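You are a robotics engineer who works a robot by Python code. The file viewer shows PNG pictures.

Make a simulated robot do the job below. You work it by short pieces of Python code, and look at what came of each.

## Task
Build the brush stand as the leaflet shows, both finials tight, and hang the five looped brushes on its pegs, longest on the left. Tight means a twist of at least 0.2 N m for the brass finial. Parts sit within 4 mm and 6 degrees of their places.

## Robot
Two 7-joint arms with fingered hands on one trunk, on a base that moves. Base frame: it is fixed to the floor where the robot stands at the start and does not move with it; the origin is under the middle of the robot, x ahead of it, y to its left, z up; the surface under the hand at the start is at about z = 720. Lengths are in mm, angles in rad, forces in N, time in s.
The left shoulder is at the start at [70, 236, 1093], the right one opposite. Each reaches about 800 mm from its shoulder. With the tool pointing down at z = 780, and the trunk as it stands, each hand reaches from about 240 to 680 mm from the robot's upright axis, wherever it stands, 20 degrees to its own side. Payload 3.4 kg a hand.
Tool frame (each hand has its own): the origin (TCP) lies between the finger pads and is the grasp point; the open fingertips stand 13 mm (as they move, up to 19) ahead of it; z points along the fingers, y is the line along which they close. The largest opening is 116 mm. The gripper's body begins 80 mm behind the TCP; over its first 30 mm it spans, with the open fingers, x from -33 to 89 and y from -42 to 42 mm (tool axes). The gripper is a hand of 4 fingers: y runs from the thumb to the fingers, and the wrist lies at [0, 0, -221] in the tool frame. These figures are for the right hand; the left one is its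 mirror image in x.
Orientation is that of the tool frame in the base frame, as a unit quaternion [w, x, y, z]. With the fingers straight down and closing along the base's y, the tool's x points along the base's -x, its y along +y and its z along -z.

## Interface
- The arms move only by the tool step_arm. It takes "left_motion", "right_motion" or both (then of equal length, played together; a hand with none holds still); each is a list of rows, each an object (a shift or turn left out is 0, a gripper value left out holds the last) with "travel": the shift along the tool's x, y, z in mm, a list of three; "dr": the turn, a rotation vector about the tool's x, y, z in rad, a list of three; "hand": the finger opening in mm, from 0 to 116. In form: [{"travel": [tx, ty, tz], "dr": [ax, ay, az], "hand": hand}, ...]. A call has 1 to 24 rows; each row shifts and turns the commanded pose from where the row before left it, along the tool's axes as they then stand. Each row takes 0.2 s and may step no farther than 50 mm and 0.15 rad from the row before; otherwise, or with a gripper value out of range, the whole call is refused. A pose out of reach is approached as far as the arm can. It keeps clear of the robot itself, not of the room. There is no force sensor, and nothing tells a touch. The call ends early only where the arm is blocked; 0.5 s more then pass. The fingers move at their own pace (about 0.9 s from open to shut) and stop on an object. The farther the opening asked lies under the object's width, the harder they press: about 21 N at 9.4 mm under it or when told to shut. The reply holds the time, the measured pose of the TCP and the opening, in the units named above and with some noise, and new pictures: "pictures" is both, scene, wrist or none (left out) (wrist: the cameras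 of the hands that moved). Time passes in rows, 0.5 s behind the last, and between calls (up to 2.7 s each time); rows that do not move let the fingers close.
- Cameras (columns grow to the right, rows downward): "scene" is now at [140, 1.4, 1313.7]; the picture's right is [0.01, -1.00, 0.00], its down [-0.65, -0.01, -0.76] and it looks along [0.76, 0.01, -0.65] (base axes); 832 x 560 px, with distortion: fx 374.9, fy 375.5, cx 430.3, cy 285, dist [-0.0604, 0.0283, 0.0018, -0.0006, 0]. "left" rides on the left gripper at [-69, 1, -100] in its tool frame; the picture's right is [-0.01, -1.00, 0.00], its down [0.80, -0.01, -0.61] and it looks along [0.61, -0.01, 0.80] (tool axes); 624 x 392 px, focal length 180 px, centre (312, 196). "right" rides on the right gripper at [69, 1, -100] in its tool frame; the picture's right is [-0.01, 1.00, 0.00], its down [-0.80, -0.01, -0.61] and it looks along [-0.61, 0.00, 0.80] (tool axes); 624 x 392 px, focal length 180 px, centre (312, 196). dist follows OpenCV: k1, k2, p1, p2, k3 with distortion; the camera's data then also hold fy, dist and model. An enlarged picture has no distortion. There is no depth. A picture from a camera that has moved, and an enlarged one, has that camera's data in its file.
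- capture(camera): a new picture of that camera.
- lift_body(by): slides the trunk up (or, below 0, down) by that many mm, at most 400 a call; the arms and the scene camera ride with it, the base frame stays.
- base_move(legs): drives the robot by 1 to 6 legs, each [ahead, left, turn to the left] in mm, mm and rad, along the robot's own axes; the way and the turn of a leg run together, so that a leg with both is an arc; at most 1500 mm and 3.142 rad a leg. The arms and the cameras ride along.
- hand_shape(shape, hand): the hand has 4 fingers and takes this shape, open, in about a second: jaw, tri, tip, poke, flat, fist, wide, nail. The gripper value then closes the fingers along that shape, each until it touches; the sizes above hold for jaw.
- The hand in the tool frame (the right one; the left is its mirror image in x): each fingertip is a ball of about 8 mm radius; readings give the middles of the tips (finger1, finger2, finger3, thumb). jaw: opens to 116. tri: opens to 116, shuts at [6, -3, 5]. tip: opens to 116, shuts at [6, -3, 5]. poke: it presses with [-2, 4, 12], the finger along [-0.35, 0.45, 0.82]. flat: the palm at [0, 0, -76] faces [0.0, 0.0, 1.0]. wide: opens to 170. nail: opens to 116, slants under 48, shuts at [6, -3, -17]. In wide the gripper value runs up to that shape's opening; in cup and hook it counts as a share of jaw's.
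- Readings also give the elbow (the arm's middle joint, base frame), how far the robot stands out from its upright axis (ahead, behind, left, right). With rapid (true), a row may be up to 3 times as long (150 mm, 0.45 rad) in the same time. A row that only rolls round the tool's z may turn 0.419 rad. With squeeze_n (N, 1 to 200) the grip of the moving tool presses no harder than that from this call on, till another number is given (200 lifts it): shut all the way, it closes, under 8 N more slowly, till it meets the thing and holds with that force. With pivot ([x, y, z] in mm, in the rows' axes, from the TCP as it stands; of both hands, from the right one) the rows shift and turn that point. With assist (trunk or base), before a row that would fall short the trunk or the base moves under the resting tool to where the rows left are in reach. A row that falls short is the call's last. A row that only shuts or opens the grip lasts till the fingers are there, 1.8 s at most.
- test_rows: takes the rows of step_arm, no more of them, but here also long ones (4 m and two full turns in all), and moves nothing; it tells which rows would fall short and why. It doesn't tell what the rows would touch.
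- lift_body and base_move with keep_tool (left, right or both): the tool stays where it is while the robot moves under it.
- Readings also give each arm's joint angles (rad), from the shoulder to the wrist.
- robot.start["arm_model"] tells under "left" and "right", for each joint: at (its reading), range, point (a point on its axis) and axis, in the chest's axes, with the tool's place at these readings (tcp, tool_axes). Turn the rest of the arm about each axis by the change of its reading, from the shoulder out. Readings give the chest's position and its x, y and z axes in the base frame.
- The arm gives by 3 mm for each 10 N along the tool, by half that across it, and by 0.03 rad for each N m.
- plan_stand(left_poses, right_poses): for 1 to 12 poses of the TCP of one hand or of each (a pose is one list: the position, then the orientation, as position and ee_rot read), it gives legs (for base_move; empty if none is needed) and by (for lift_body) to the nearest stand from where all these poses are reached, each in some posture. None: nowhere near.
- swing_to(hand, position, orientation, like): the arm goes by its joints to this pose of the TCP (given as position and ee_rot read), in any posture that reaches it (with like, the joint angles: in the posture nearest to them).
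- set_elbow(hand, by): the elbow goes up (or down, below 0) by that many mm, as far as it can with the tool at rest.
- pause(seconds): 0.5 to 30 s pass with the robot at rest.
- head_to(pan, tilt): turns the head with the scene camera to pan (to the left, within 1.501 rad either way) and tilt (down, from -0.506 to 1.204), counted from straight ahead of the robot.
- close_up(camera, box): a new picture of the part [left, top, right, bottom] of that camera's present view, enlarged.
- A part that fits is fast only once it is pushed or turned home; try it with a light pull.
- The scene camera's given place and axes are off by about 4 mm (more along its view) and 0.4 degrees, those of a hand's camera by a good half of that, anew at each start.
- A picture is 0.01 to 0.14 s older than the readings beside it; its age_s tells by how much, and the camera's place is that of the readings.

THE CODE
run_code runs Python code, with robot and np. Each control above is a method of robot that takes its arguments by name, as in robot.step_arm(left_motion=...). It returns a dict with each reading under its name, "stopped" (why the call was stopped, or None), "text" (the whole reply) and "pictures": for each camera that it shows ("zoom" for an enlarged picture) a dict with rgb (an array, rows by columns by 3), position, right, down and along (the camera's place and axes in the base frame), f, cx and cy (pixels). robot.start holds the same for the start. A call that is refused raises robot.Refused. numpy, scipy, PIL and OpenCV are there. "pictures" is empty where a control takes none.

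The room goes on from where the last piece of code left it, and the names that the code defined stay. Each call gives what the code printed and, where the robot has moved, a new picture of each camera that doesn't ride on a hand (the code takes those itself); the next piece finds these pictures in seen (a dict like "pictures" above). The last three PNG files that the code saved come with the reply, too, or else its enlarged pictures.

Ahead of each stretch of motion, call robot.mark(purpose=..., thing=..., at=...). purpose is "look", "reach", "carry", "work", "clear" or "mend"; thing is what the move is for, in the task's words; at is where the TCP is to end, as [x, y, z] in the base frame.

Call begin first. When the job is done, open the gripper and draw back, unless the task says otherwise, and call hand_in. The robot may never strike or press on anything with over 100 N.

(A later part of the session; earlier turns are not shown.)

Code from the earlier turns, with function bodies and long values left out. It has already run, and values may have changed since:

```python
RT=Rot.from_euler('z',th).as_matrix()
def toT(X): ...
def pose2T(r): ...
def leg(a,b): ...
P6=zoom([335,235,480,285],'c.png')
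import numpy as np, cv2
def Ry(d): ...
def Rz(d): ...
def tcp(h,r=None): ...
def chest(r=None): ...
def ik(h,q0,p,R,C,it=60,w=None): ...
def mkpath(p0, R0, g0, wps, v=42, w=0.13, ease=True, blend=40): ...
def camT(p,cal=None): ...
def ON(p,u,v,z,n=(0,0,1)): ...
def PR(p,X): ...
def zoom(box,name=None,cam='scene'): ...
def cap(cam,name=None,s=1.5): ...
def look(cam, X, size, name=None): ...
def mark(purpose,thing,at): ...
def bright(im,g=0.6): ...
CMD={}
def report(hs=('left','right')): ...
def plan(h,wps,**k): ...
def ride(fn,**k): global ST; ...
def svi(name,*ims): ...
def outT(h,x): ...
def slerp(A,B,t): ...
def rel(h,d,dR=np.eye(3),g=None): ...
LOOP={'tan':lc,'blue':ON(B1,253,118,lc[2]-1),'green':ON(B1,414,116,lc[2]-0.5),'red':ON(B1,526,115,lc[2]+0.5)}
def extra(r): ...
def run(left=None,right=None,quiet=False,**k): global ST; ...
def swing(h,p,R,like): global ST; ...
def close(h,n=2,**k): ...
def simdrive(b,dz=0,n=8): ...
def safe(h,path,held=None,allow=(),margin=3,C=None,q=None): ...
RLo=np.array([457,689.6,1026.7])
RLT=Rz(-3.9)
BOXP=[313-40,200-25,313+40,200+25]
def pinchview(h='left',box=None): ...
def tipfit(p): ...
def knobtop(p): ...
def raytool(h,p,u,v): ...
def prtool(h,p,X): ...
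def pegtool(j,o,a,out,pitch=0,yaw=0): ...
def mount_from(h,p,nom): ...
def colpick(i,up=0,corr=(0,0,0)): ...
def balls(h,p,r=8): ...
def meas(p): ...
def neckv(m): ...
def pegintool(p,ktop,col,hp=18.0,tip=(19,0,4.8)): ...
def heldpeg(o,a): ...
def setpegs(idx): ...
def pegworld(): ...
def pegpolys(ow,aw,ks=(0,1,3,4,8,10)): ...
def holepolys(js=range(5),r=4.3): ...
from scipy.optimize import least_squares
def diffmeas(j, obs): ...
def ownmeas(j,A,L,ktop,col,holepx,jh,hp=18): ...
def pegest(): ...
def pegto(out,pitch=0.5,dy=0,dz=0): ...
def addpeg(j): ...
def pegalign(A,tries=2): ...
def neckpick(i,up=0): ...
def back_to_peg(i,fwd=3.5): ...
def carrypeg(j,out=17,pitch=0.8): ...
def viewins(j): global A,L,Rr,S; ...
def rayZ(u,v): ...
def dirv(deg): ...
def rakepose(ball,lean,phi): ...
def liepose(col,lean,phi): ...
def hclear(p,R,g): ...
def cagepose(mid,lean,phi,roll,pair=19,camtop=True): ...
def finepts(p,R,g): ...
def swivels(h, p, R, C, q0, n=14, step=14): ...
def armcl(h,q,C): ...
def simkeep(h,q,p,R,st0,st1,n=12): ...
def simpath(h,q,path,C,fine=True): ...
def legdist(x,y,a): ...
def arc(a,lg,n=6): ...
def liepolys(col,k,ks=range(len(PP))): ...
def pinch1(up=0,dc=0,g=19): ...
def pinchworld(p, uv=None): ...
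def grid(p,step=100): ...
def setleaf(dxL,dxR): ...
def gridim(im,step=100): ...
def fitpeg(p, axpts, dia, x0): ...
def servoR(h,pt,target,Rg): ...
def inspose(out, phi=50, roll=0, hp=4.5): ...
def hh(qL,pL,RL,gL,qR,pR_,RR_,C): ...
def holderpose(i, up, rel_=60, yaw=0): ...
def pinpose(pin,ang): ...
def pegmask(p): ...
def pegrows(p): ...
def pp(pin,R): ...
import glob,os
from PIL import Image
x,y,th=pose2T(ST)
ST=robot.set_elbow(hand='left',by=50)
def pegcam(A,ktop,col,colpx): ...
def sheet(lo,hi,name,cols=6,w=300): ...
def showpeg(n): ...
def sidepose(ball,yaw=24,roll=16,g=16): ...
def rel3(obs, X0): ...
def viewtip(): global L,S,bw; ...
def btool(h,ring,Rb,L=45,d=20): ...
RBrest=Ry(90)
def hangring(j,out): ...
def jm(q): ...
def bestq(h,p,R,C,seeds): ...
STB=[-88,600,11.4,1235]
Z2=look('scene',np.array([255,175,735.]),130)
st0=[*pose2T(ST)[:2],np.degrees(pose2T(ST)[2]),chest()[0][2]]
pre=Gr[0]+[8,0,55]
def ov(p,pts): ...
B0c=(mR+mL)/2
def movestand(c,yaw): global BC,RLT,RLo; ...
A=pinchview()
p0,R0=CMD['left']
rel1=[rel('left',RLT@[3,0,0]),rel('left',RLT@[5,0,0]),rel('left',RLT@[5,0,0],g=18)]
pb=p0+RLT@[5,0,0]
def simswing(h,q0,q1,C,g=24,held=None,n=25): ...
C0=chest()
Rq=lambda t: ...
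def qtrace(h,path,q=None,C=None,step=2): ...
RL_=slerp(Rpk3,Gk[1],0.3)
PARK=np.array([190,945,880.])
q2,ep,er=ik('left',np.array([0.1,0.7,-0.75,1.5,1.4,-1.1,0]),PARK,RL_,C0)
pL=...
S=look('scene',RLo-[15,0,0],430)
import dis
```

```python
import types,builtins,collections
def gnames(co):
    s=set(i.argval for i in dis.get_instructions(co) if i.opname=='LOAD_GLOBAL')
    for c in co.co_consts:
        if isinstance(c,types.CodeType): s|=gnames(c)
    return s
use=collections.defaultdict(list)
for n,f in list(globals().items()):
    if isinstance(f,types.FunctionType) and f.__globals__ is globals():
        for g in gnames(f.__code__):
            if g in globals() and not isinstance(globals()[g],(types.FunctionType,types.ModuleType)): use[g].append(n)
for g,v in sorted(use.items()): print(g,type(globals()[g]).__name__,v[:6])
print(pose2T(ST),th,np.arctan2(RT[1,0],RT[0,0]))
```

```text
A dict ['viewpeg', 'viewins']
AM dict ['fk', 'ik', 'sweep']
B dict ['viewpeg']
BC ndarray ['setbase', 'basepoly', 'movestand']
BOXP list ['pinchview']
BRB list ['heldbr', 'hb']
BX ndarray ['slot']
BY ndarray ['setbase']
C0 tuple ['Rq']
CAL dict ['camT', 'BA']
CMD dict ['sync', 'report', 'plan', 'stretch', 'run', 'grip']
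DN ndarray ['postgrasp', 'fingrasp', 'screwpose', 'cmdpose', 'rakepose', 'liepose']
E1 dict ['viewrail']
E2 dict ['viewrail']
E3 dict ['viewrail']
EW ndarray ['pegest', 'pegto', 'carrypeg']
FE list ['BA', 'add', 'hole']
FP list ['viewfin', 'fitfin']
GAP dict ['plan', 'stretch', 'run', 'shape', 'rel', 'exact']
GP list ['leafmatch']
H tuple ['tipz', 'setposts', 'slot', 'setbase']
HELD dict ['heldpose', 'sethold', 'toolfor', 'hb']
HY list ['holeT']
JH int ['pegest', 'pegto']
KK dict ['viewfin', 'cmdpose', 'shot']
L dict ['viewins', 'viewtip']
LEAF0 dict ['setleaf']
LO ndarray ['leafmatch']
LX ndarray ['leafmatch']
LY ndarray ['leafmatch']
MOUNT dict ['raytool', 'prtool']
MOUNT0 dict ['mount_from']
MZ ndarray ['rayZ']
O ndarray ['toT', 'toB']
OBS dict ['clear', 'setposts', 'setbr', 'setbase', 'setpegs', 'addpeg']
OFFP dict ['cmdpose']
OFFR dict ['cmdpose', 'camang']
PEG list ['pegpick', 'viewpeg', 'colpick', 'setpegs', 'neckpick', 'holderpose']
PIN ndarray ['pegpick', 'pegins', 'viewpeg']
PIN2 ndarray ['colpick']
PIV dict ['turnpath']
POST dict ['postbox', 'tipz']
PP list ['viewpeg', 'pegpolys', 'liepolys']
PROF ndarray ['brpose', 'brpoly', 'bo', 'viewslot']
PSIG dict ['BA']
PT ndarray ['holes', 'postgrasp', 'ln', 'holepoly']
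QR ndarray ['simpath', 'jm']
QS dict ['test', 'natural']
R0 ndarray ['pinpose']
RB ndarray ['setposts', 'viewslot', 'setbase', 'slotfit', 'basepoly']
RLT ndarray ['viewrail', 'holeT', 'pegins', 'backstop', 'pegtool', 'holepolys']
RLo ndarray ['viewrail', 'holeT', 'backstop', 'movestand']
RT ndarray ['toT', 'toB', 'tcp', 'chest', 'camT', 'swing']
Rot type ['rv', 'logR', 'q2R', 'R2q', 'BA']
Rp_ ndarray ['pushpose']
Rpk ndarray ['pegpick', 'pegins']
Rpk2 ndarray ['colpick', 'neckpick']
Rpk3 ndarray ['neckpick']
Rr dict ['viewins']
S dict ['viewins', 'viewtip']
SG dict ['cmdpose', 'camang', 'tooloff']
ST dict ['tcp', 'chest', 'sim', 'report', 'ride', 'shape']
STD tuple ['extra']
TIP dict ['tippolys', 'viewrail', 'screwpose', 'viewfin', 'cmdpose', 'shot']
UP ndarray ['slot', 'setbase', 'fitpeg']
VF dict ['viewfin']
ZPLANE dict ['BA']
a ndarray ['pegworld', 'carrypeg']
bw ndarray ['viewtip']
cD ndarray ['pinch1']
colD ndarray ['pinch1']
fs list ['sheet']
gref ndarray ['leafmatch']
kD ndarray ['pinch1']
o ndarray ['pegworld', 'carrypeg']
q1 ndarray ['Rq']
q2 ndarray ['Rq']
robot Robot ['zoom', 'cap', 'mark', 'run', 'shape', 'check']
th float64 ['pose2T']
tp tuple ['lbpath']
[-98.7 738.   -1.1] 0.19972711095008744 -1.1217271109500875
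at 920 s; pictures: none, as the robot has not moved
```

```python
th=float(np.arctan2(RT[1,0],RT[0,0]))
def pose2T(s):
    x,y,hd=s['robot x, y, heading'];p=toT([x,y,0]);return np.array([p[0],p[1],hd-np.arctan2(RT[1,0],RT[0,0])])
print(pose2T(ST),np.degrees(pose2T(ST)[2]))
st0=[*pose2T(ST)[:2],np.degrees(pose2T(ST)[2]),chest()[0][2]]
simdrive([STB[0],STB[1],np.radians(STB[2])],dz=-73)
qk=simkeep('left',np.array(ST['left_joint angles']),PARK,RL_,st0,STB);print(np.round(qk[0],2).tolist(),qk[1])
lg=leg(pose2T(ST),[STB[0],STB[1],np.radians(STB[2])]);print(lg)
dis.dis(ride)
```

```text
[-98.7 738.    0.2] 11.44352051178114
drive {'lefthandleaf': (-9, np.float64(0.9)), 'lefthandstrutL': (11, np.float64(1.0)), 'righthandbrushes': (38, np.float64(1.0)), 'lefthandholder': (67, np.float64(0.7)), 'lefthandtable': (62, np.float64(1.0)), 'lefthandplate': (61, np.float64(1.0)), 'righthandtable': (64, np.float64(1.0))} okstand True
[-0.02, 1.21, -0.33, 1.74, 1.93, -1.36, -0.09] (219, 'leaf')
[-16.851960365288758, -137.4018677024098, -0.0007595762227338709]
  30           RESUME                   0

  32           LOAD_GLOBAL              0 (CMD)
               GET_ITER
               LOAD_FAST_AND_CLEAR      2 (h)
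               SWAP                     2
       L1:     BUILD_MAP                0
               SWAP                     2
               GET_ITER
       L2:     FOR_ITER                92 (to L3)
               STORE_FAST_LOAD_FAST    34 (h, h)
               LOAD_GLOBAL              3 (tcp + NULL)
               LOAD_FAST                2 (h)
               CALL                     1
               LOAD_CONST               1 (1)
               BINARY_SUBSCR
               LOAD_ATTR                4 (T)
               LOAD_GLOBAL              0 (CMD)
               LOAD_FAST                2 (h)
               BINARY_SUBSCR
               LOAD_CONST               2 (0)
               BINARY_SUBSCR
               LOAD_GLOBAL              3 (tcp + NULL)
               LOAD_FAST                2 (h)
               CALL                     1
               LOAD_CONST               2 (0)
               BINARY_SUBSCR
               BINARY_OP               10 (-)
               BINARY_OP                4 (@)
               LOAD_GLOBAL              3 (tcp + NULL)
               LOAD_FAST                2 (h)
               CALL                     1
               LOAD_CONST               1 (1)
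               BINARY_SUBSCR
               LOAD_ATTR                4 (T)
               LOAD_GLOBAL              0 (CMD)
               LOAD_FAST                2 (h)
               BINARY_SUBSCR
               LOAD_CONST               1 (1)
               BINARY_SUBSCR
               BINARY_OP                4 (@)
               BUILD_TUPLE              2
               MAP_ADD                  2
               JUMP_BACKWARD           94 (to L2)
       L3:     END_FOR
               POP_TOP
       L4:     STORE_FAST               3 (off)
               STORE_FAST               2 (h)

  33           LOAD_FAST                0 (fn)
               PUSH_NULL
               LOAD_CONST              10 (())
               BUILD_MAP                0
               LOAD_FAST                1 (k)
               DICT_MERGE               1
               CALL_FUNCTION_EX         1
               STORE_GLOBAL             3 (ST)

  34           LOAD_GLOBAL              6 (ST)
               LOAD_CONST               3 ('stopped')
               BINARY_SUBSCR
               TO_BOOL
               POP_JUMP_IF_FALSE       19 (to L5)
               LOAD_GLOBAL              9 (print + NULL)
               LOAD_CONST               4 ('STOPPED')
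               LOAD_GLOBAL              6 (ST)
               LOAD_CONST               3 ('stopped')
               BINARY_SUBSCR
               CALL                     2
               POP_TOP

  35   L5:     LOAD_GLOBAL              0 (CMD)
               GET_ITER
       L6:     FOR_ITER                45 (to L7)
               STORE_FAST               2 (h)
               LOAD_GLOBAL              3 (tcp + NULL)
               LOAD_FAST                2 (h)
               CALL                     1
               UNPACK_SEQUENCE          2
               STORE_FAST_STORE_FAST   69 (p, R)
               LOAD_FAST_LOAD_FAST     69 (p, R)
               LOAD_FAST_LOAD_FAST     50 (off, h)
               BINARY_SUBSCR
               LOAD_CONST               2 (0)
               BINARY_SUBSCR
               BINARY_OP                4 (@)
               BINARY_OP                0 (+)
               LOAD_FAST_LOAD_FAST     83 (R, off)
               LOAD_FAST                2 (h)
               BINARY_SUBSCR
               LOAD_CONST               1 (1)
               BINARY_SUBSCR
               BINARY_OP                4 (@)
               BUILD_TUPLE              2
               LOAD_GLOBAL              0 (CMD)
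               LOAD_FAST                2 (h)
               STORE_SUBSCR
               JUMP_BACKWARD           47 (to L6)
       L7:     END_FOR
               POP_TOP

  36           LOAD_GLOBAL              9 (print + NULL)
               LOAD_CONST               5 ('robot')
               LOAD_GLOBAL             11 (pose2T + NULL)
               LOAD_GLOBAL              6 (ST)
               CALL                     1
               LOAD_GLOBAL             13 (round + NULL)
               LOAD_GLOBAL             15 (float + NULL)
               LOAD_GLOBAL             11 (pose2T + NULL)
               LOAD_GLOBAL              6 (ST)
               CALL                     1
               LOAD_CONST               6 (2)
               BINARY_SUBSCR
               CALL                     1
               LOAD_CONST               7 (3)
               CALL                     2
               LOAD_CONST               8 ('chest z')
               LOAD_GLOBAL              6 (ST)
               LOAD_CONST               9 ('chest position')
               BINARY_SUBSCR
               LOAD_CONST               6 (2)
               BINARY_SUBSCR
               CALL                     5
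               POP_TOP
               RETURN_CONST             0 (None)

  --   L8:     SWAP                     2
               POP_TOP

  32           SWAP                     2
               STORE_FAST               2 (h)
               RERAISE                  0
ExceptionTable:
  L1 to L4 -> L8 [2]
at 920 s; pictures: none, as the robot has not moved
```

```python
mark('reach','red brush',pre)
ride(robot.base_move,legs=[[lg[0],lg[1],0.0]],keep_tool='left')
print(extra(ST))
ride(robot.lift_body,by=float(1235-chest()[0][2]),keep_tool='left')
print(extra(ST));report()
RW=cap('right')
```

```text
robot [-87.3 597.9   0.2] 0.199 chest z 1309.0
[]
robot [-87.3 598.    0.2] 0.199 chest z 1235.2
[]
left at [189.7 946.2 880.5] off cmd [-0.5  0.3  0.5] mrad [2.7 2.7 0.5] gap 21.5 q [-0.05, 1.23, -0.31, 1.76, 1.94, -1.35, -0.1] elbow [ -96.  1099.7 1137.9]
right at [253.2 152.  807.5] off cmd [-1.1  2.4 -1.3] mrad [ 2.7  0.6 -7.3] gap 22.7 q [0.72, 1.21, -1.35, 1.13, 1.63, -1.71, -1.49] elbow [ 162.1  159.9 1147.6]
at 926 s; pictures: scene
```

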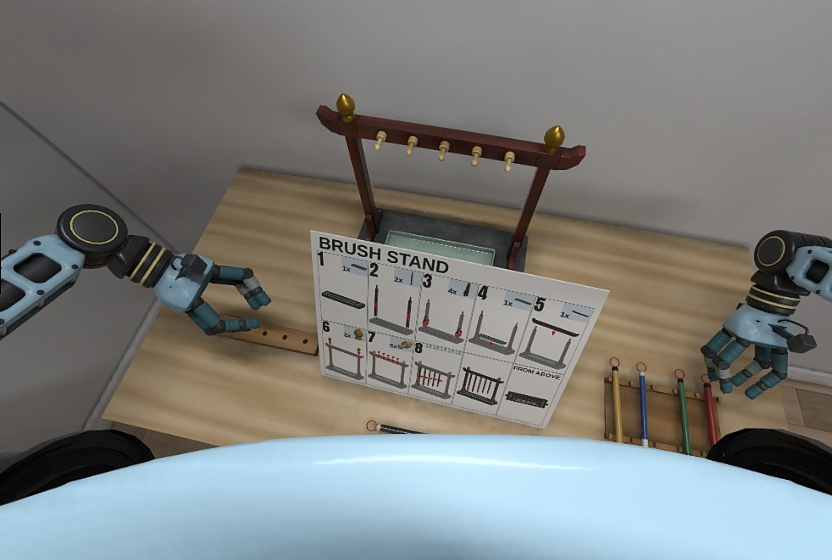

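```python
Za=look('scene',np.array([545,700,735.]),420)
pts=[BC+RLT@[58,y,0] for y in(-150,-100,-50,0,50,100,150)]+[np.array([605.6,y,719.5]) for y in range(500,950,50)]
svi('a.png',ov(Za,pts),ov(P6,[np.array([605.6,y,719.5]) for y in range(500,950,50)]+[B0c+Rz(-3.82)@[58,y,0] for y in(-150,-100,-50,0,50,100,150)]))
RW=cap('right');pinR=outT('right',np.array([-19,0,4.7]));u,v=PR(RW,pinR[None])[0];print(u,v,BOXP)
Ra=look('right',LOOP['red']-[15,0,0],110);Sr=look('scene',LOOP['red']-[15,0,10],90)
svi('b.png',ov(Ra,[LOOP['red'],pinR]),ov(Sr,[LOOP['red']]))
```

```text
307.6629525307935 205.80170543562264 [273, 175, 353, 225]
at 926 s; pictures: a.png, b.png
```

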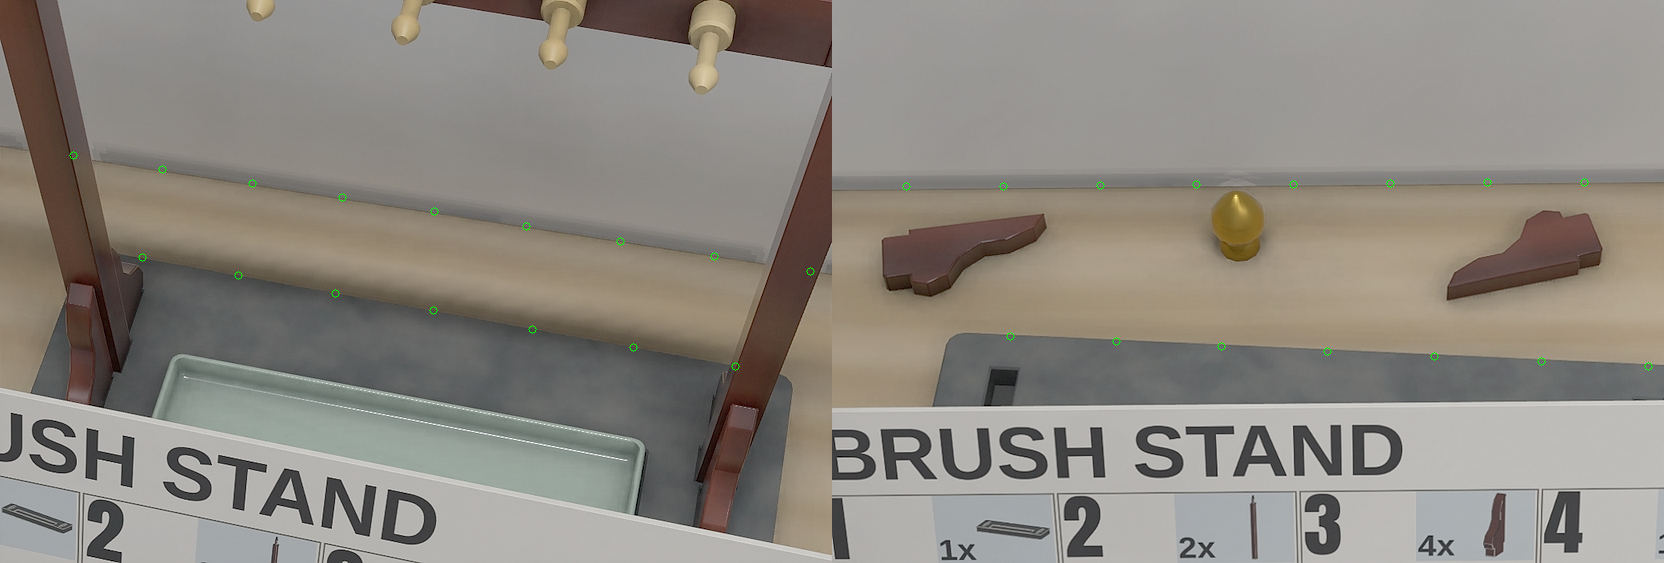

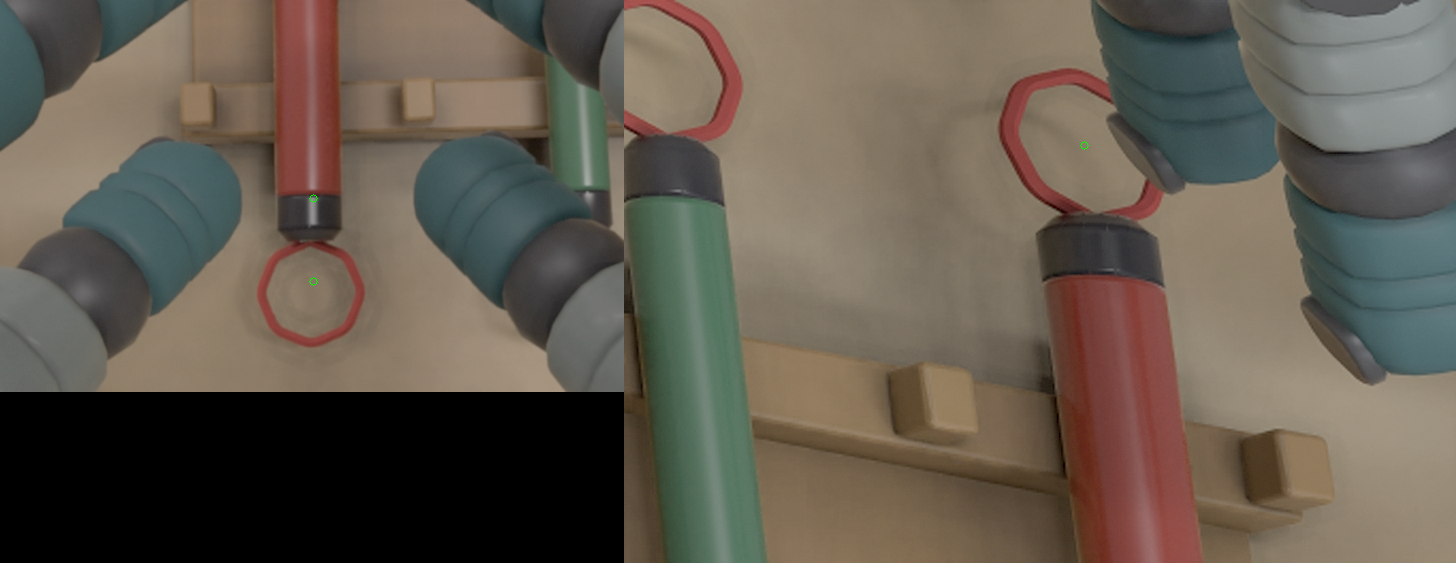

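```python
offR=tcp('right')[0]-CMD['right'][0]
ringR=ON(Ra,311,294,737.8);print(ringR)
Gr=btool('right',[ringR[0],ringR[1],737.8],RBrest,45,17.5)
tgt=Gr[0]-offR+[0,0,5]
path=plan('right',[(tgt,Gr[1],22)],v=16,w=0.05)
safe('right',path,allow=('hand-brushes',),margin=3)
run(right=path)
BOXR=[268,183,348,233]
def viewpick(h='right'):
    global A,S,pinW
    sg=-1 if h=='right' else 1
    pinW=outT(h,np.array([sg*19,0,4.7]))
    A=zoom(BOXR if h=='right' else BOXP,cam=h);S=look('scene',pinW+[3,0,5],75)
    tips=np.array([outT(h,np.array(t,float)) for t in ST[h+'_fingertips']])
    print('pinch',pinW,ST[h+'_fingertips']);print('A',PR(A,tips).round().tolist(),A['f'],A['cx'],A['cy'],'S',PR(S,tips).round().tolist())
    svi('a.png',bright(A['rgb'],0.65));svi('b.png',bright(S['rgb'],0.65))
viewpick()
```

```text
[275.9 149.8 737.8]
right 5 rows; ik err 0.1 q [0.69, 1.05, -1.37, 0.88, 1.6, -1.64, -1.6] q2max 1.17 elbow [ 176.5  183.9 1115.1] {'hand-table': (15, 4), 'hand-brushes': (-11, 4)}
right at [247.7 152.3 759.4] off cmd [-1.8  4.8 -1.5] mrad [ 1.7 -0.  -5.1] gap 22.7 q [0.67, 1.07, -1.36, 0.92, 1.6, -1.63, -1.57] elbow [ 173.2  180.7 1117.5]
pinch [257.8 152.3 742.6] [[19.2, 19.1, 4.5], [-19.3, 19.0, 4.8], [-19.4, -18.8, 4.8], [19.4, -18.4, 4.2]]
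A [[574.0, -183.0], [539.0, 176.0], [155.0, 181.0], [113.0, -178.0]] 1400.1 343.2 102.4 S [[408.0, 474.0], [222.0, 285.0], [556.0, 350.0], [762.0, 543.0]]
at 927 s; pictures: scene, a.png, b.png
```

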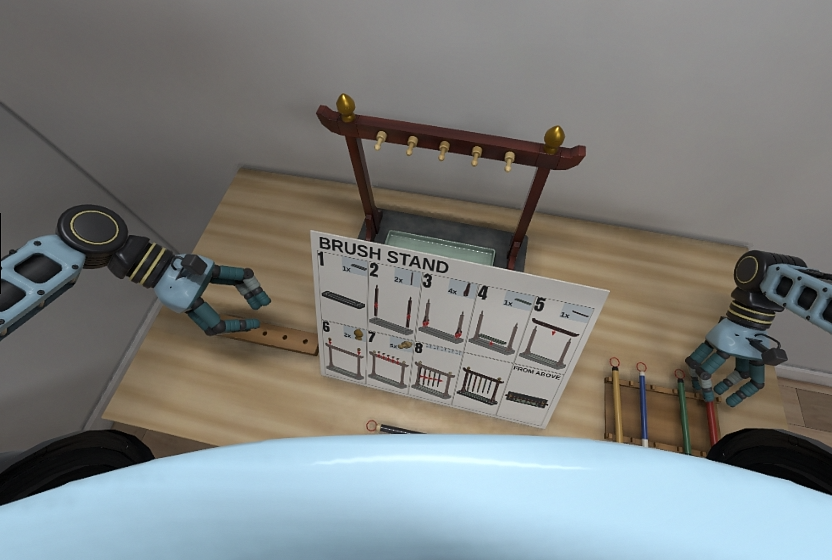

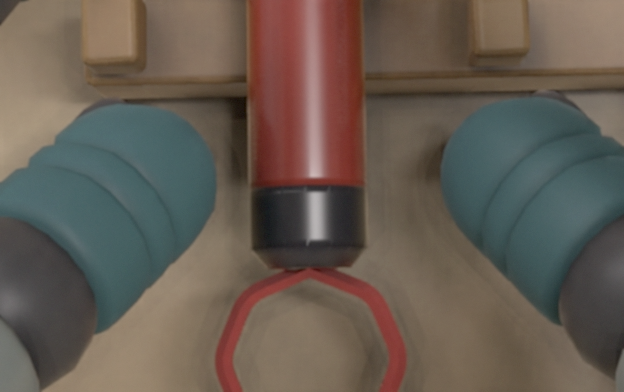

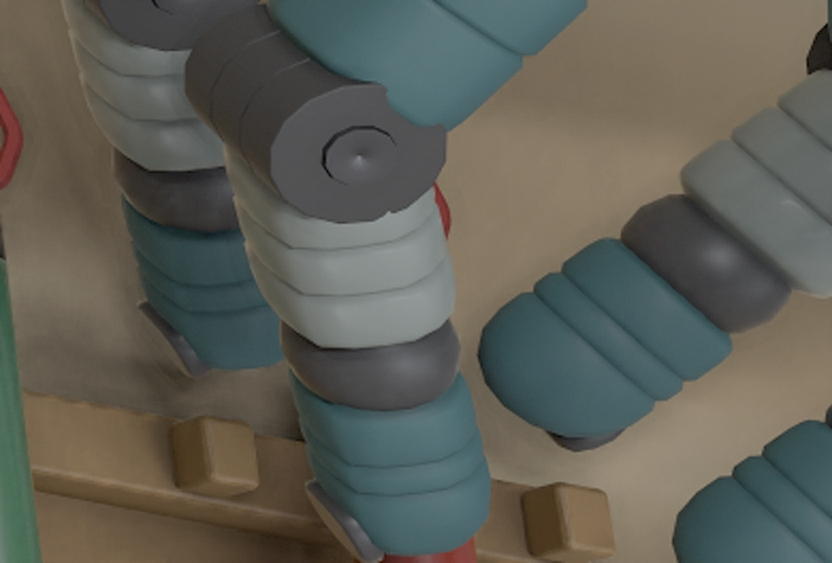

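```python
def sphere_out(p,X,r=8):
    c=camT(p)[0];n=(X-c)/np.linalg.norm(X-c);e1=np.cross(n,[0.1,0.2,1]);e1/=np.linalg.norm(e1);e2=np.cross(n,e1)
    t=np.linspace(0,2*np.pi,72);return PR(p,X+r*(np.outer(np.cos(t),e1)+np.outer(np.sin(t),e2)))
def ballpx(p,X,left=None,right=None,top=None,bottom=None,r=8):
    o_=sphere_out(p,X,r);c=PR(p,X[None])[0]
    return (c[0]+(left-o_[:,0].min() if left is not None else right-o_[:,0].max()),c[1]+(top-o_[:,1].min() if top is not None else bottom-o_[:,1].max()))
def reld(obs,X0,d0=(0,0,0)):
    def res(d):
        r=[]
        for p,ur,ut in obs:
            sc=p['f']/np.linalg.norm(camT(p)[0]-X0);b=np.array(ur)-PR(p,X0[None])[0]
            r+=list((PR(p,(X0+d)[None])[0]+b-np.array(ut))/sc)
        return r
    s=least_squares(res,d0);return s.x,np.round(s.fun,2)
Xb=outT('right',np.array([-19.4,-18.8,4.8]))
bS=ballpx(S,Xb,left=479,bottom=436);bA=ballpx(A,Xb,right=217,top=104);print(bS,bA)
print('block128 - ball',reld([(S,bS,(582,521)),(A,bA,(110,30))],Xb))
print('block168 - ball',reld([(S,bS,(231,454)),(A,bA,(503,18))],Xb))
Xk=np.array([240,168.3,736.])
print('ring - block168',reld([(Sr,(326,400),(458,146)),(Ra,(420,100),(311,294))],Xk))
print('ring - block168',reld([(Z2,(1314-832,382),(1402-832,196)),(Ra,(420,100),(311,294))],Xk))
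print('cap edge - block168',reld([(Z2,(1314-832,382),(1423-832,303)),(A,(503,18),(308,186))],Xk))
svi('a.png',cv2.resize(bright(Ra['rgb'],0.65)[60:360,160:460],None,fx=2.5,fy=2.5,interpolation=cv2.INTER_CUBIC))
```

```text
(np.float64(564.5845024790196), np.float64(365.49061941908826)) (np.float64(135.684973623344), np.float64(185.09275006096075))
block128 - ball (array([-16.6,  -3.4,  -5.6]), array([0. , 0.1, 0.1, 0.1]))
block168 - ball (array([-17.1,  37.1,  -4.1]), array([-0.1, -0.1, -0.1, -0.1]))
ring - block168 (array([ 34.6, -20. ,  -1.3]), array([0.1, 0.1, 0.1, 0.2]))
ring - block168 (array([ 34.5, -20.1,  -0.6]), array([0., 0., 0., 0.]))
cap edge - block168 (array([ 17.1, -20.7,  -1. ]), array([-0. , -0. , -0. , -0.1]))
at 927 s; pictures: a.png
```

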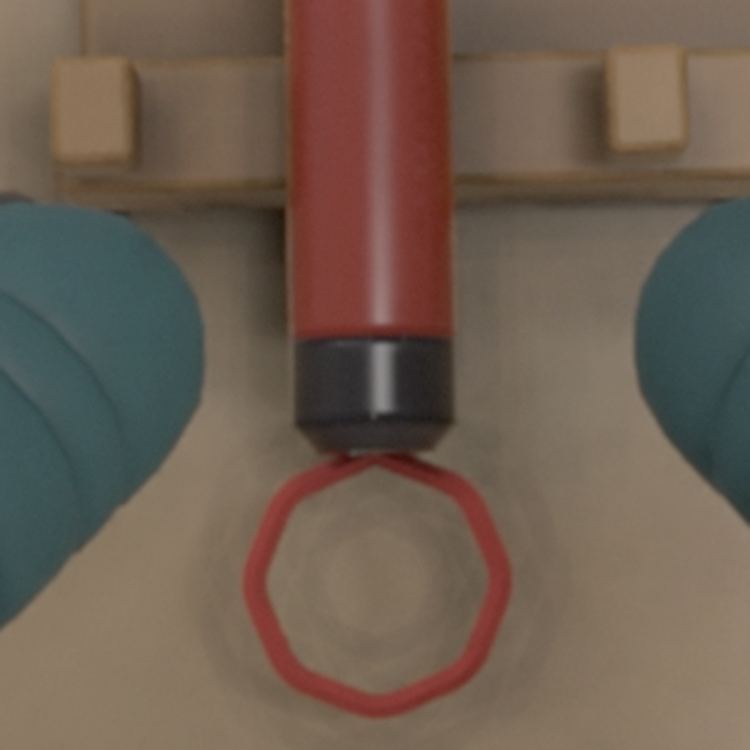

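```python
mark('reach','red brush',CMD['right'][0]+[0,-2.1,-5.5])
run(right=[rel('right',[0,-1.6,-3],g=17),rel('right',[0,-2.1,-5.5],g=17)])
viewpick()
```

```text
right at [247.9 148.7 752. ] off cmd [-1.5  3.4 -3.4] mrad [ 2.6  0.6 -7.3] gap 16.1 q [0.66, 1.04, -1.36, 0.87, 1.6, -1.63, -1.6] elbow [ 175.8  188.2 1114.2]
pinch [258.  148.7 735.2] [[18.2, 16.7, 4.4], [-19.4, 17.0, 5.2], [-18.9, -16.0, 5.6], [18.6, -16.2, 5.2]]
A [[533.0, -174.0], [509.0, 172.0], [174.0, 169.0], [132.0, -178.0]] 1400.1 343.2 102.4 S [[421.0, 472.0], [236.0, 291.0], [526.0, 354.0], [725.0, 542.0]]
at 929 s; pictures: scene, a.png, b.png
```

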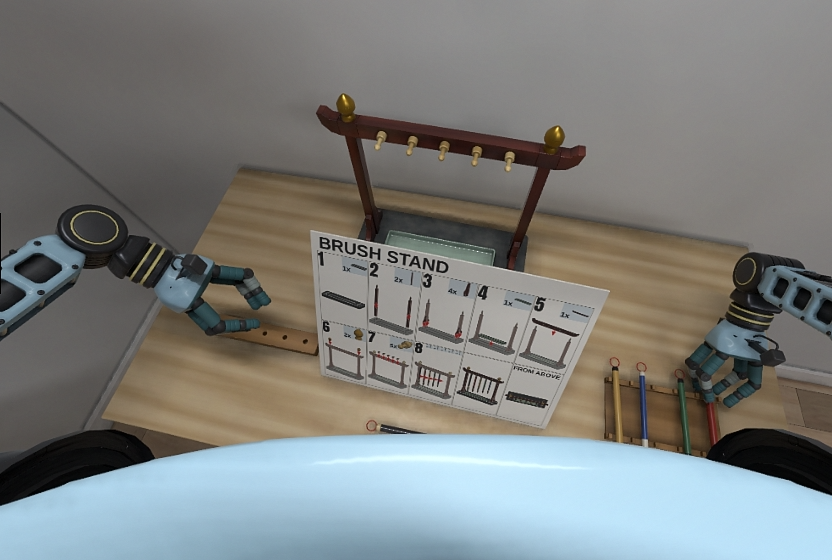

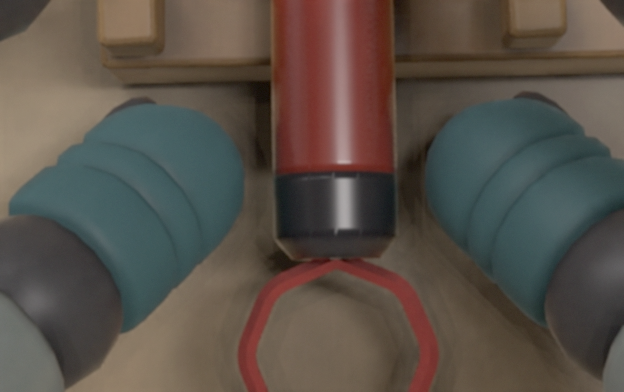

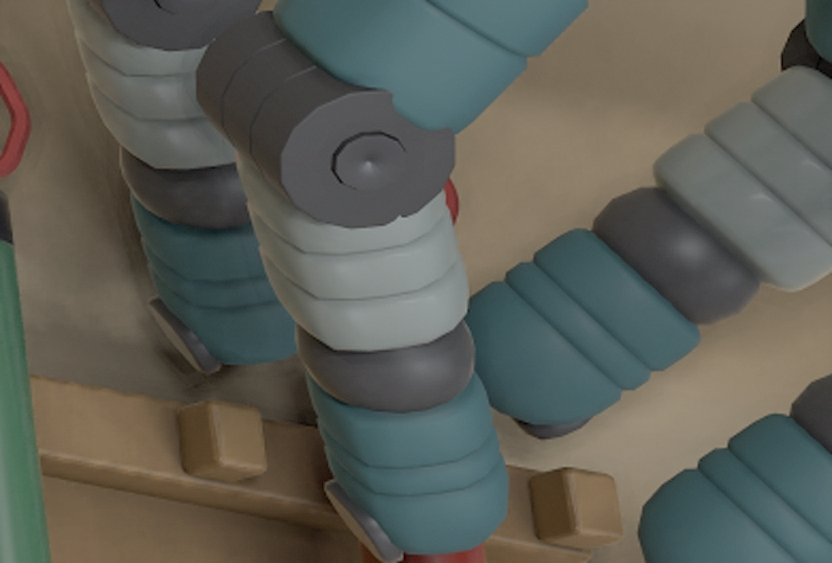

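```python
def ringw(p,v0=None):
    im=cv2.GaussianBlur(p['rgb'].astype(np.float32),(0,0),0.8);red=(im[...,0]-im[...,1])/np.maximum(im[...,0],1)
    m=red>0.42;m[:v0 or 270]=False
    ys,xs=np.nonzero(m);return (int(xs.min()),int(xs.max()),int(xs.max()-xs.min()+1),float((xs.max()+xs.min())/2),float(ys[xs<=xs.min()+1].mean()),float(ys[xs>=xs.max()-1].mean())) if len(xs) else None
print(ringw(A))
run(right=[rel('right',[0,0,0.9])],quiet=True)
A=zoom(BOXR,cam='right');print(ringw(A))
close('right',n=1,squeeze_n=6)
viewpick();print(ringw(A))
```

```text
(237, 438, 202, 337.5, 355.5652173913044, 353.8085106382979)
(240, 441, 202, 340.5, 353.40909090909093, 351.7142857142857)
right at [249.1 148.9 754.8] off cmd [-0.3  3.6 -1.5] mrad [ 1.7 -0.  -5.1] gap 0.4 q [0.66, 1.04, -1.36, 0.88, 1.6, -1.63, -1.6] elbow [ 176.3  184.1 1112.1]
pinch [259.3 148.9 738. ] [[18.9, 6.7, 3.7], [-18.8, 11.4, 4.9], [-18.5, -11.6, 5.0], [19.5, -5.3, 2.9]]
A [[415.0, -148.0], [457.0, 200.0], [217.0, 200.0], [262.0, -148.0]] 1400.1 343.2 102.4 S [[517.0, 489.0], [285.0, 302.0], [488.0, 344.0], [635.0, 509.0]]
(238, 438, 201, 338.0, 356.3333333333333, 354.6041666666667)
at 931 s; pictures: scene, a.png, b.png
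```

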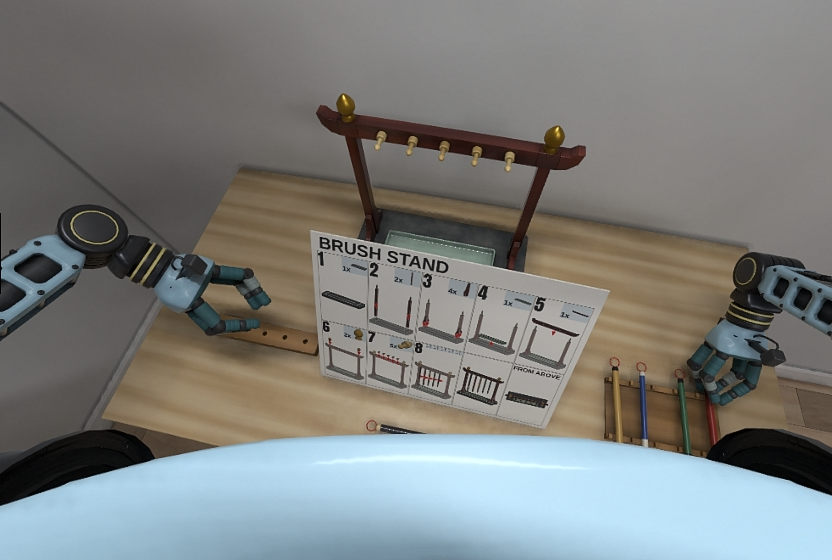

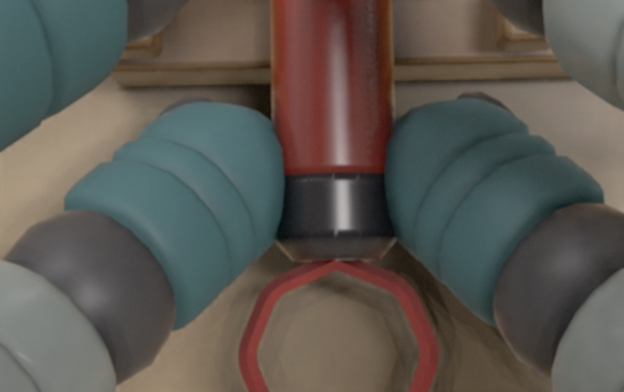

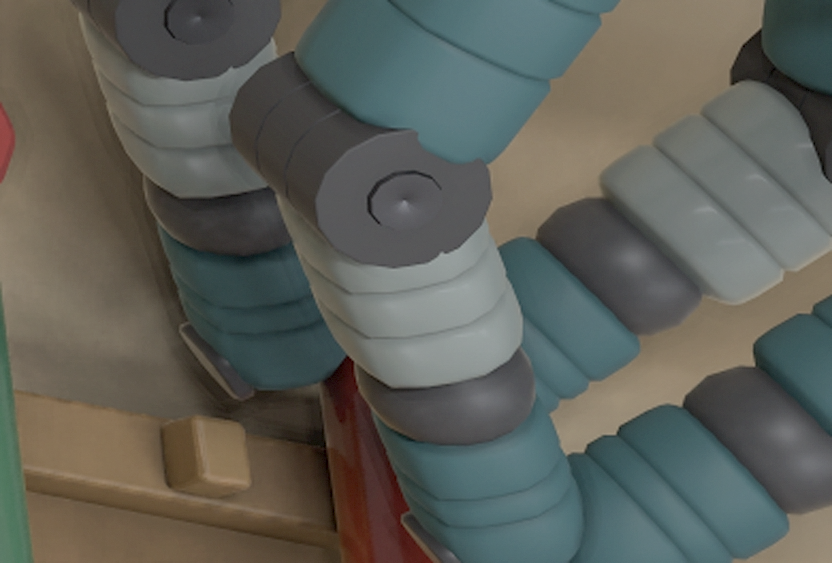

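```python
def pinof(h,p,R): return p+R@[(-19 if h=='right' else 19),0,4.7]
def posepin(h,pin,R): return np.array(pin,float)-R@[(-19 if h=='right' else 19),0,4.7],R
pin0=pinof('right',*CMD['right']);R0=CMD['right'][1]
def liftpose(hh_,Lb=211,dx=0,dy=0):
    t=np.degrees(np.arcsin(np.clip((hh_-8)/Lb,0,0.91)))
    h1=8+0.91*Lb
    if hh_>h1: t=65.5+24.5*min((hh_-h1)/60,1)
    return (*posepin('right',pin0+[dx,dy,hh_],Ry(-t)@R0),0)
mark('carry','red brush',btool('right',hangring(1,42),RLT,45,17.5)[0])
run(right=[liftpose(x) for x in(4,11,20,30)],squeeze_n=6)
A=zoom(BOXR,cam='right');print(ringw(A));RW=cap('right');S=look('scene',np.array([150,150,745.]),300)
svi('a.png',bright(A['rgb'],0.65),bright(RW['rgb'],0.65));svi('b.png',bright(S['rgb'],0.65))
```

```text
right at [245.7 149.  784.2] off cmd [-2.1  3.7 -1. ] mrad [ 0.1  0.1 -9. ] gap 0.4 q [0.64, 1.26, -1.32, 1.2, 1.62, -1.55, -1.48] elbow [ 149.   149.5 1150.3]
(237, 437, 201, 337.0, 355.6756756756757, 353.8)
at 932 s; pictures: scene, a.png, b.png
```

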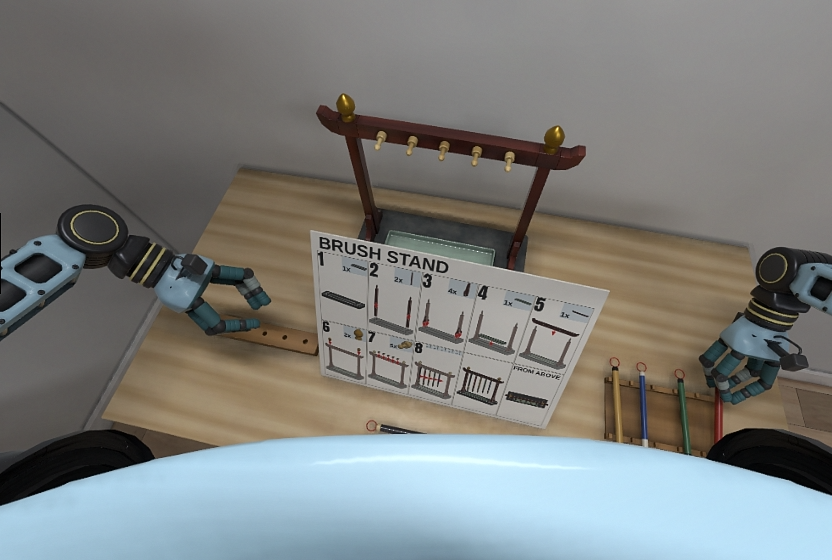

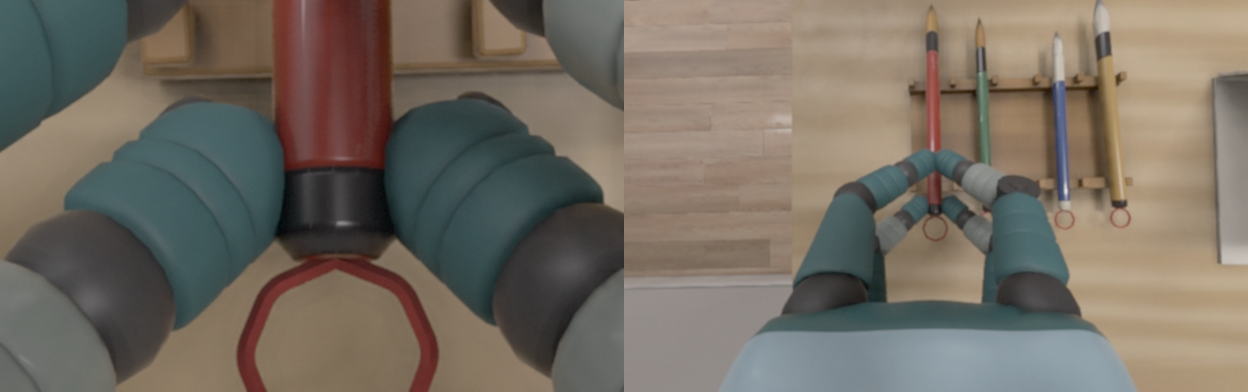

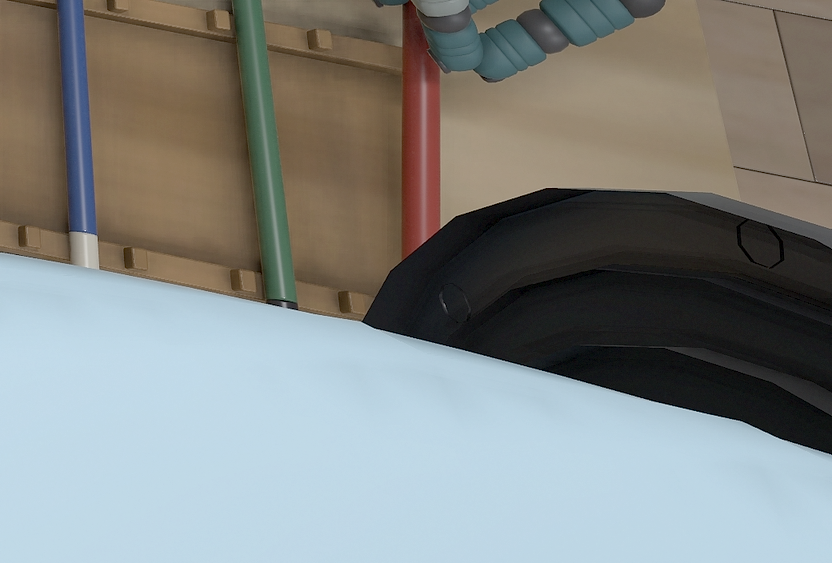

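```python
fs=sorted(set(glob.glob('pics/*_zoom.png')),key=lambda s:int(os.path.basename(s).split('_')[0]))
for f in fs[-7:]: print(f,Image.open(f).size)
prev=[f for f in fs if Image.open(f).size==(624,392)][-2:]
I0,I1=[np.array(Image.open(f).convert('RGB')) for f in prev]
def redw(im,v):
    x=cv2.GaussianBlur(im.astype(np.float32),(0,0),0.7)[v-3:v+4].mean(0);r=(x[:,0]-x[:,1])/np.maximum(x[:,0],1)
    xs=np.nonzero(r[230:440]>0.36)[0]+230;return (xs.min(),xs.max(),xs.max()-xs.min()+1)
for v in(8,30,60,90): print(v,redw(I0,v),redw(I1,v))
svi('a.png',*[cv2.resize(bright(i,0.55)[120:392,220:460],None,fx=3,fy=3,interpolation=cv2.INTER_CUBIC) for i in(I0,I1)])
```

```text
pics/2104_zoom.png (624, 392)
pics/2106_zoom.png (832, 563)
pics/2109_zoom.png (624, 392)
pics/2112_zoom.png (624, 392)
pics/2114_zoom.png (832, 563)
pics/2117_zoom.png (624, 392)
pics/2120_zoom.png (832, 563)
8 (np.int64(270), np.int64(390), np.int64(121)) (np.int64(272), np.int64(390), np.int64(119))
30 (np.int64(271), np.int64(390), np.int64(120)) (np.int64(272), np.int64(390), np.int64(119))
60 (np.int64(270), np.int64(396), np.int64(127)) (np.int64(273), np.int64(391), np.int64(119))
90 (np.int64(254), np.int64(390), np.int64(137)) (np.int64(274), np.int64(390), np.int64(117))
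at 932 s; pictures: a.png
```

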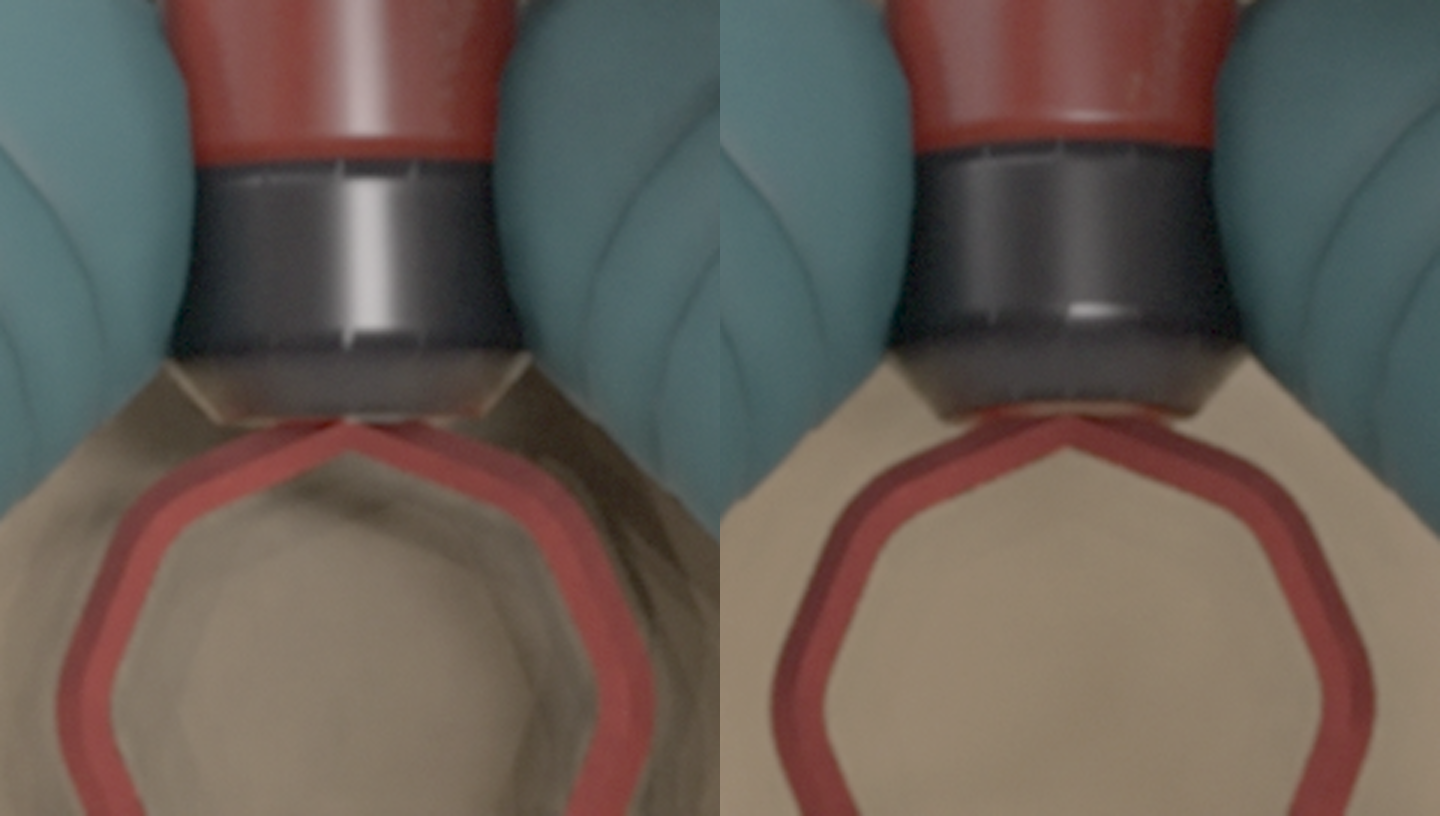

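```python
def liftpose(hh_,Lb=211,dx=0,dy=0,lag=6.6,z0=16):
    s=(hh_+z0)/Lb;t=np.degrees(np.arcsin(min(s,0.94)))
    if s>0.94: t=70+20*min((s-0.94)/0.12,1)
    lg_=lag*(1-np.clip((s-1.0)/0.15,0,1))
    return (*posepin('right',pin0+[dx,dy,hh_],Ry(-(t-lg_))@R0),0)
path=[liftpose(x) for x in(40,58,80,102,120)]
q=safe('right',path,margin=3)
qtrace('right',[liftpose(x,dx=dx,dy=dy) for x,dx,dy in((140,0,0),(160,5,0),(178,10,0),(190,15,0),(205,22,0),(225,35,8),(250,55,40),(265,75,100),(270,85,200))],q=q,step=1)
```

```text
right 5 rows; ik err 0.0 q [0.61, 1.87, -1.32, 1.91, 1.66, -1.05, -1.34] q2max 1.87 elbow [  57.1  112.5 1283.9] {'hand-brushes': (25, 0)}
0 [241.0, 145.0, 886.0] [0.63, 2.01, -1.36, 2.04, 1.65, -0.89, -1.33] 0.0
1 [245.0, 145.0, 903.0] [0.66, 2.14, -1.42, 2.14, 1.61, -0.71, -1.33] 0.0
2 [250.0, 145.0, 917.0] [0.7, 2.25, -1.5, 2.23, 1.53, -0.49, -1.31] 0.0
3 [255.0, 145.0, 926.0] [0.74, 2.32, -1.61, 2.28, 1.38, -0.3, -1.23] 0.1
4 [264.0, 145.0, 936.0] [1.04, 2.41, -1.88, 2.32, 0.98, -0.16, -1.07] 0.0
5 [278.0, 153.0, 955.0] [1.19, 2.48, -1.95, 2.35, 0.9, -0.16, -1.07] 0.0
6 [298.0, 185.0, 979.0] [1.29, 2.49, -1.89, 2.46, 0.88, -0.35, -1.01] 0.0
7 [318.0, 245.0, 994.0] [1.34, 2.33, -1.85, 2.51, 0.75, -0.51, -0.77] 20.6
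8 [328.0, 345.0, 999.0] [0.6, 1.86, -1.12, 2.51, 0.47, -0.79, -0.09] 60.1
at 932 s; pictures: none, as the robot has not moved
```

```python
Hpre=btool('right',hangring(1,46),RLT,45,17.5);pinH=pinof('right',*Hpre);print(pinH,pin0)
def carry_try(xs,show=1):
    P_=[liftpose(hh_,dx=dx,dy=dy) for hh_,dx,dy in xs]
    Re=Hpre[1]
    P_+=mkpath(*P_[-1],[(*posepin('right',[425,330,1022],Re),0),(*posepin('right',[392,480,1024],Re),0),(*posepin('right',[392,pinH[1]-50,1020],Re),0),(*Hpre,0)],v=40,w=0.1,blend=30)
    qtrace('right',P_,step=show);return P_
P_=carry_try([(42,12,0),(58,34,0),(78,62,0),(100,92,0),(124,122,0),(148,148,0),(170,168,0),(186,180,0),(198,186,0),(212,190,3),(232,190,14),(255,188,42)])
```

```text
[ 407.7  736.7 1009.2] [259.5 145.3 739.5]
0 [259.0, 145.0, 796.0] [0.66, 1.3, -1.3, 1.25, 1.62, -1.54, -1.47] 0.0
1 [280.0, 145.0, 811.0] [0.69, 1.34, -1.27, 1.3, 1.61, -1.51, -1.46] 0.0
2 [306.0, 145.0, 830.0] [0.72, 1.39, -1.24, 1.35, 1.6, -1.48, -1.44] 0.0
3 [335.0, 145.0, 850.0] [0.75, 1.43, -1.21, 1.41, 1.59, -1.43, -1.42] 0.0
4 [364.0, 145.0, 871.0] [0.77, 1.49, -1.18, 1.48, 1.58, -1.34, -1.4] 0.0
5 [389.0, 145.0, 892.0] [0.78, 1.57, -1.16, 1.57, 1.58, -1.2, -1.38] 0.0
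6 [408.0, 145.0, 911.0] [0.77, 1.68, -1.17, 1.68, 1.56, -1.0, -1.34] 0.0
7 [420.0, 145.0, 923.0] [0.75, 1.78, -1.21, 1.8, 1.51, -0.74, -1.27] 0.0
8 [427.0, 145.0, 932.0] [0.74, 1.86, -1.28, 1.88, 1.37, -0.49, -1.13] 0.1
9 [432.0, 148.0, 942.0] [0.82, 1.91, -1.43, 1.96, 0.94, -0.3, -0.75] 0.0
10 [433.0, 159.0, 961.0] [0.91, 1.95, -1.48, 2.03, 0.8, -0.31, -0.63] 0.0
11 [431.0, 187.0, 984.0] [0.94, 1.98, -1.42, 2.14, 0.81, -0.42, -0.61] 0.0
12 [428.0, 208.0, 988.0] [0.97, 1.97, -1.44, 2.21, 0.75, -0.49, -0.54] 0.0
13 [422.0, 245.0, 995.0] [1.02, 1.94, -1.44, 2.32, 0.67, -0.63, -0.43] 0.1
14 [416.0, 282.0, 1003.0] [1.05, 1.89, -1.43, 2.41, 0.62, -0.77, -0.34] 0.0
15 [410.0, 319.0, 1009.0] [1.07, 1.8, -1.41, 2.48, 0.59, -0.93, -0.25] 0.0
16 [402.0, 357.0, 1012.0] [0.98, 1.67, -1.29, 2.51, 0.56, -1.08, -0.18] 5.0
17 [394.0, 394.0, 1013.0] [0.75, 1.49, -1.04, 2.51, 0.54, -1.27, -0.15] 12.4
18 [386.0, 431.0, 1013.0] [0.56, 1.24, -0.84, 2.51, 0.45, -1.5, -0.2] 13.9
19 [378.0, 469.0, 1014.0] [0.53, 1.0, -0.83, 2.51, 0.33, -1.7, -0.26] 9.0
20 [375.0, 507.0, 1013.0] [0.58, 0.84, -0.92, 2.5, 0.23, -1.82, -0.26] 0.0
21 [375.0, 545.0, 1013.0] [0.64, 0.67, -1.0, 2.41, 0.17, -1.9, -0.26] 0.0
22 [375.0, 583.0, 1012.0] [0.7, 0.52, -1.07, 2.31, 0.12, -1.95, -0.25] 0.0
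23 [375.0, 621.0, 1011.0] [0.75, 0.38, -1.12, 2.19, 0.08, -1.98, -0.24] 0.0
24 [375.0, 660.0, 1010.0] [0.79, 0.25, -1.16, 2.06, 0.05, -1.99, -0.23] 0.0
25 [379.0, 697.0, 1007.0] [0.82, 0.13, -1.19, 1.91, 0.04, -1.96, -0.22] 0.0
26 [387.0, 725.0, 1002.0] [0.85, 0.04, -1.2, 1.78, 0.03, -1.91, -0.21] 0.0
27 [391.0, 737.0, 999.0] [0.86, 0.0, -1.2, 1.71, 0.02, -1.89, -0.21] 0.0
at 932 s; pictures: none, as the robot has not moved
```

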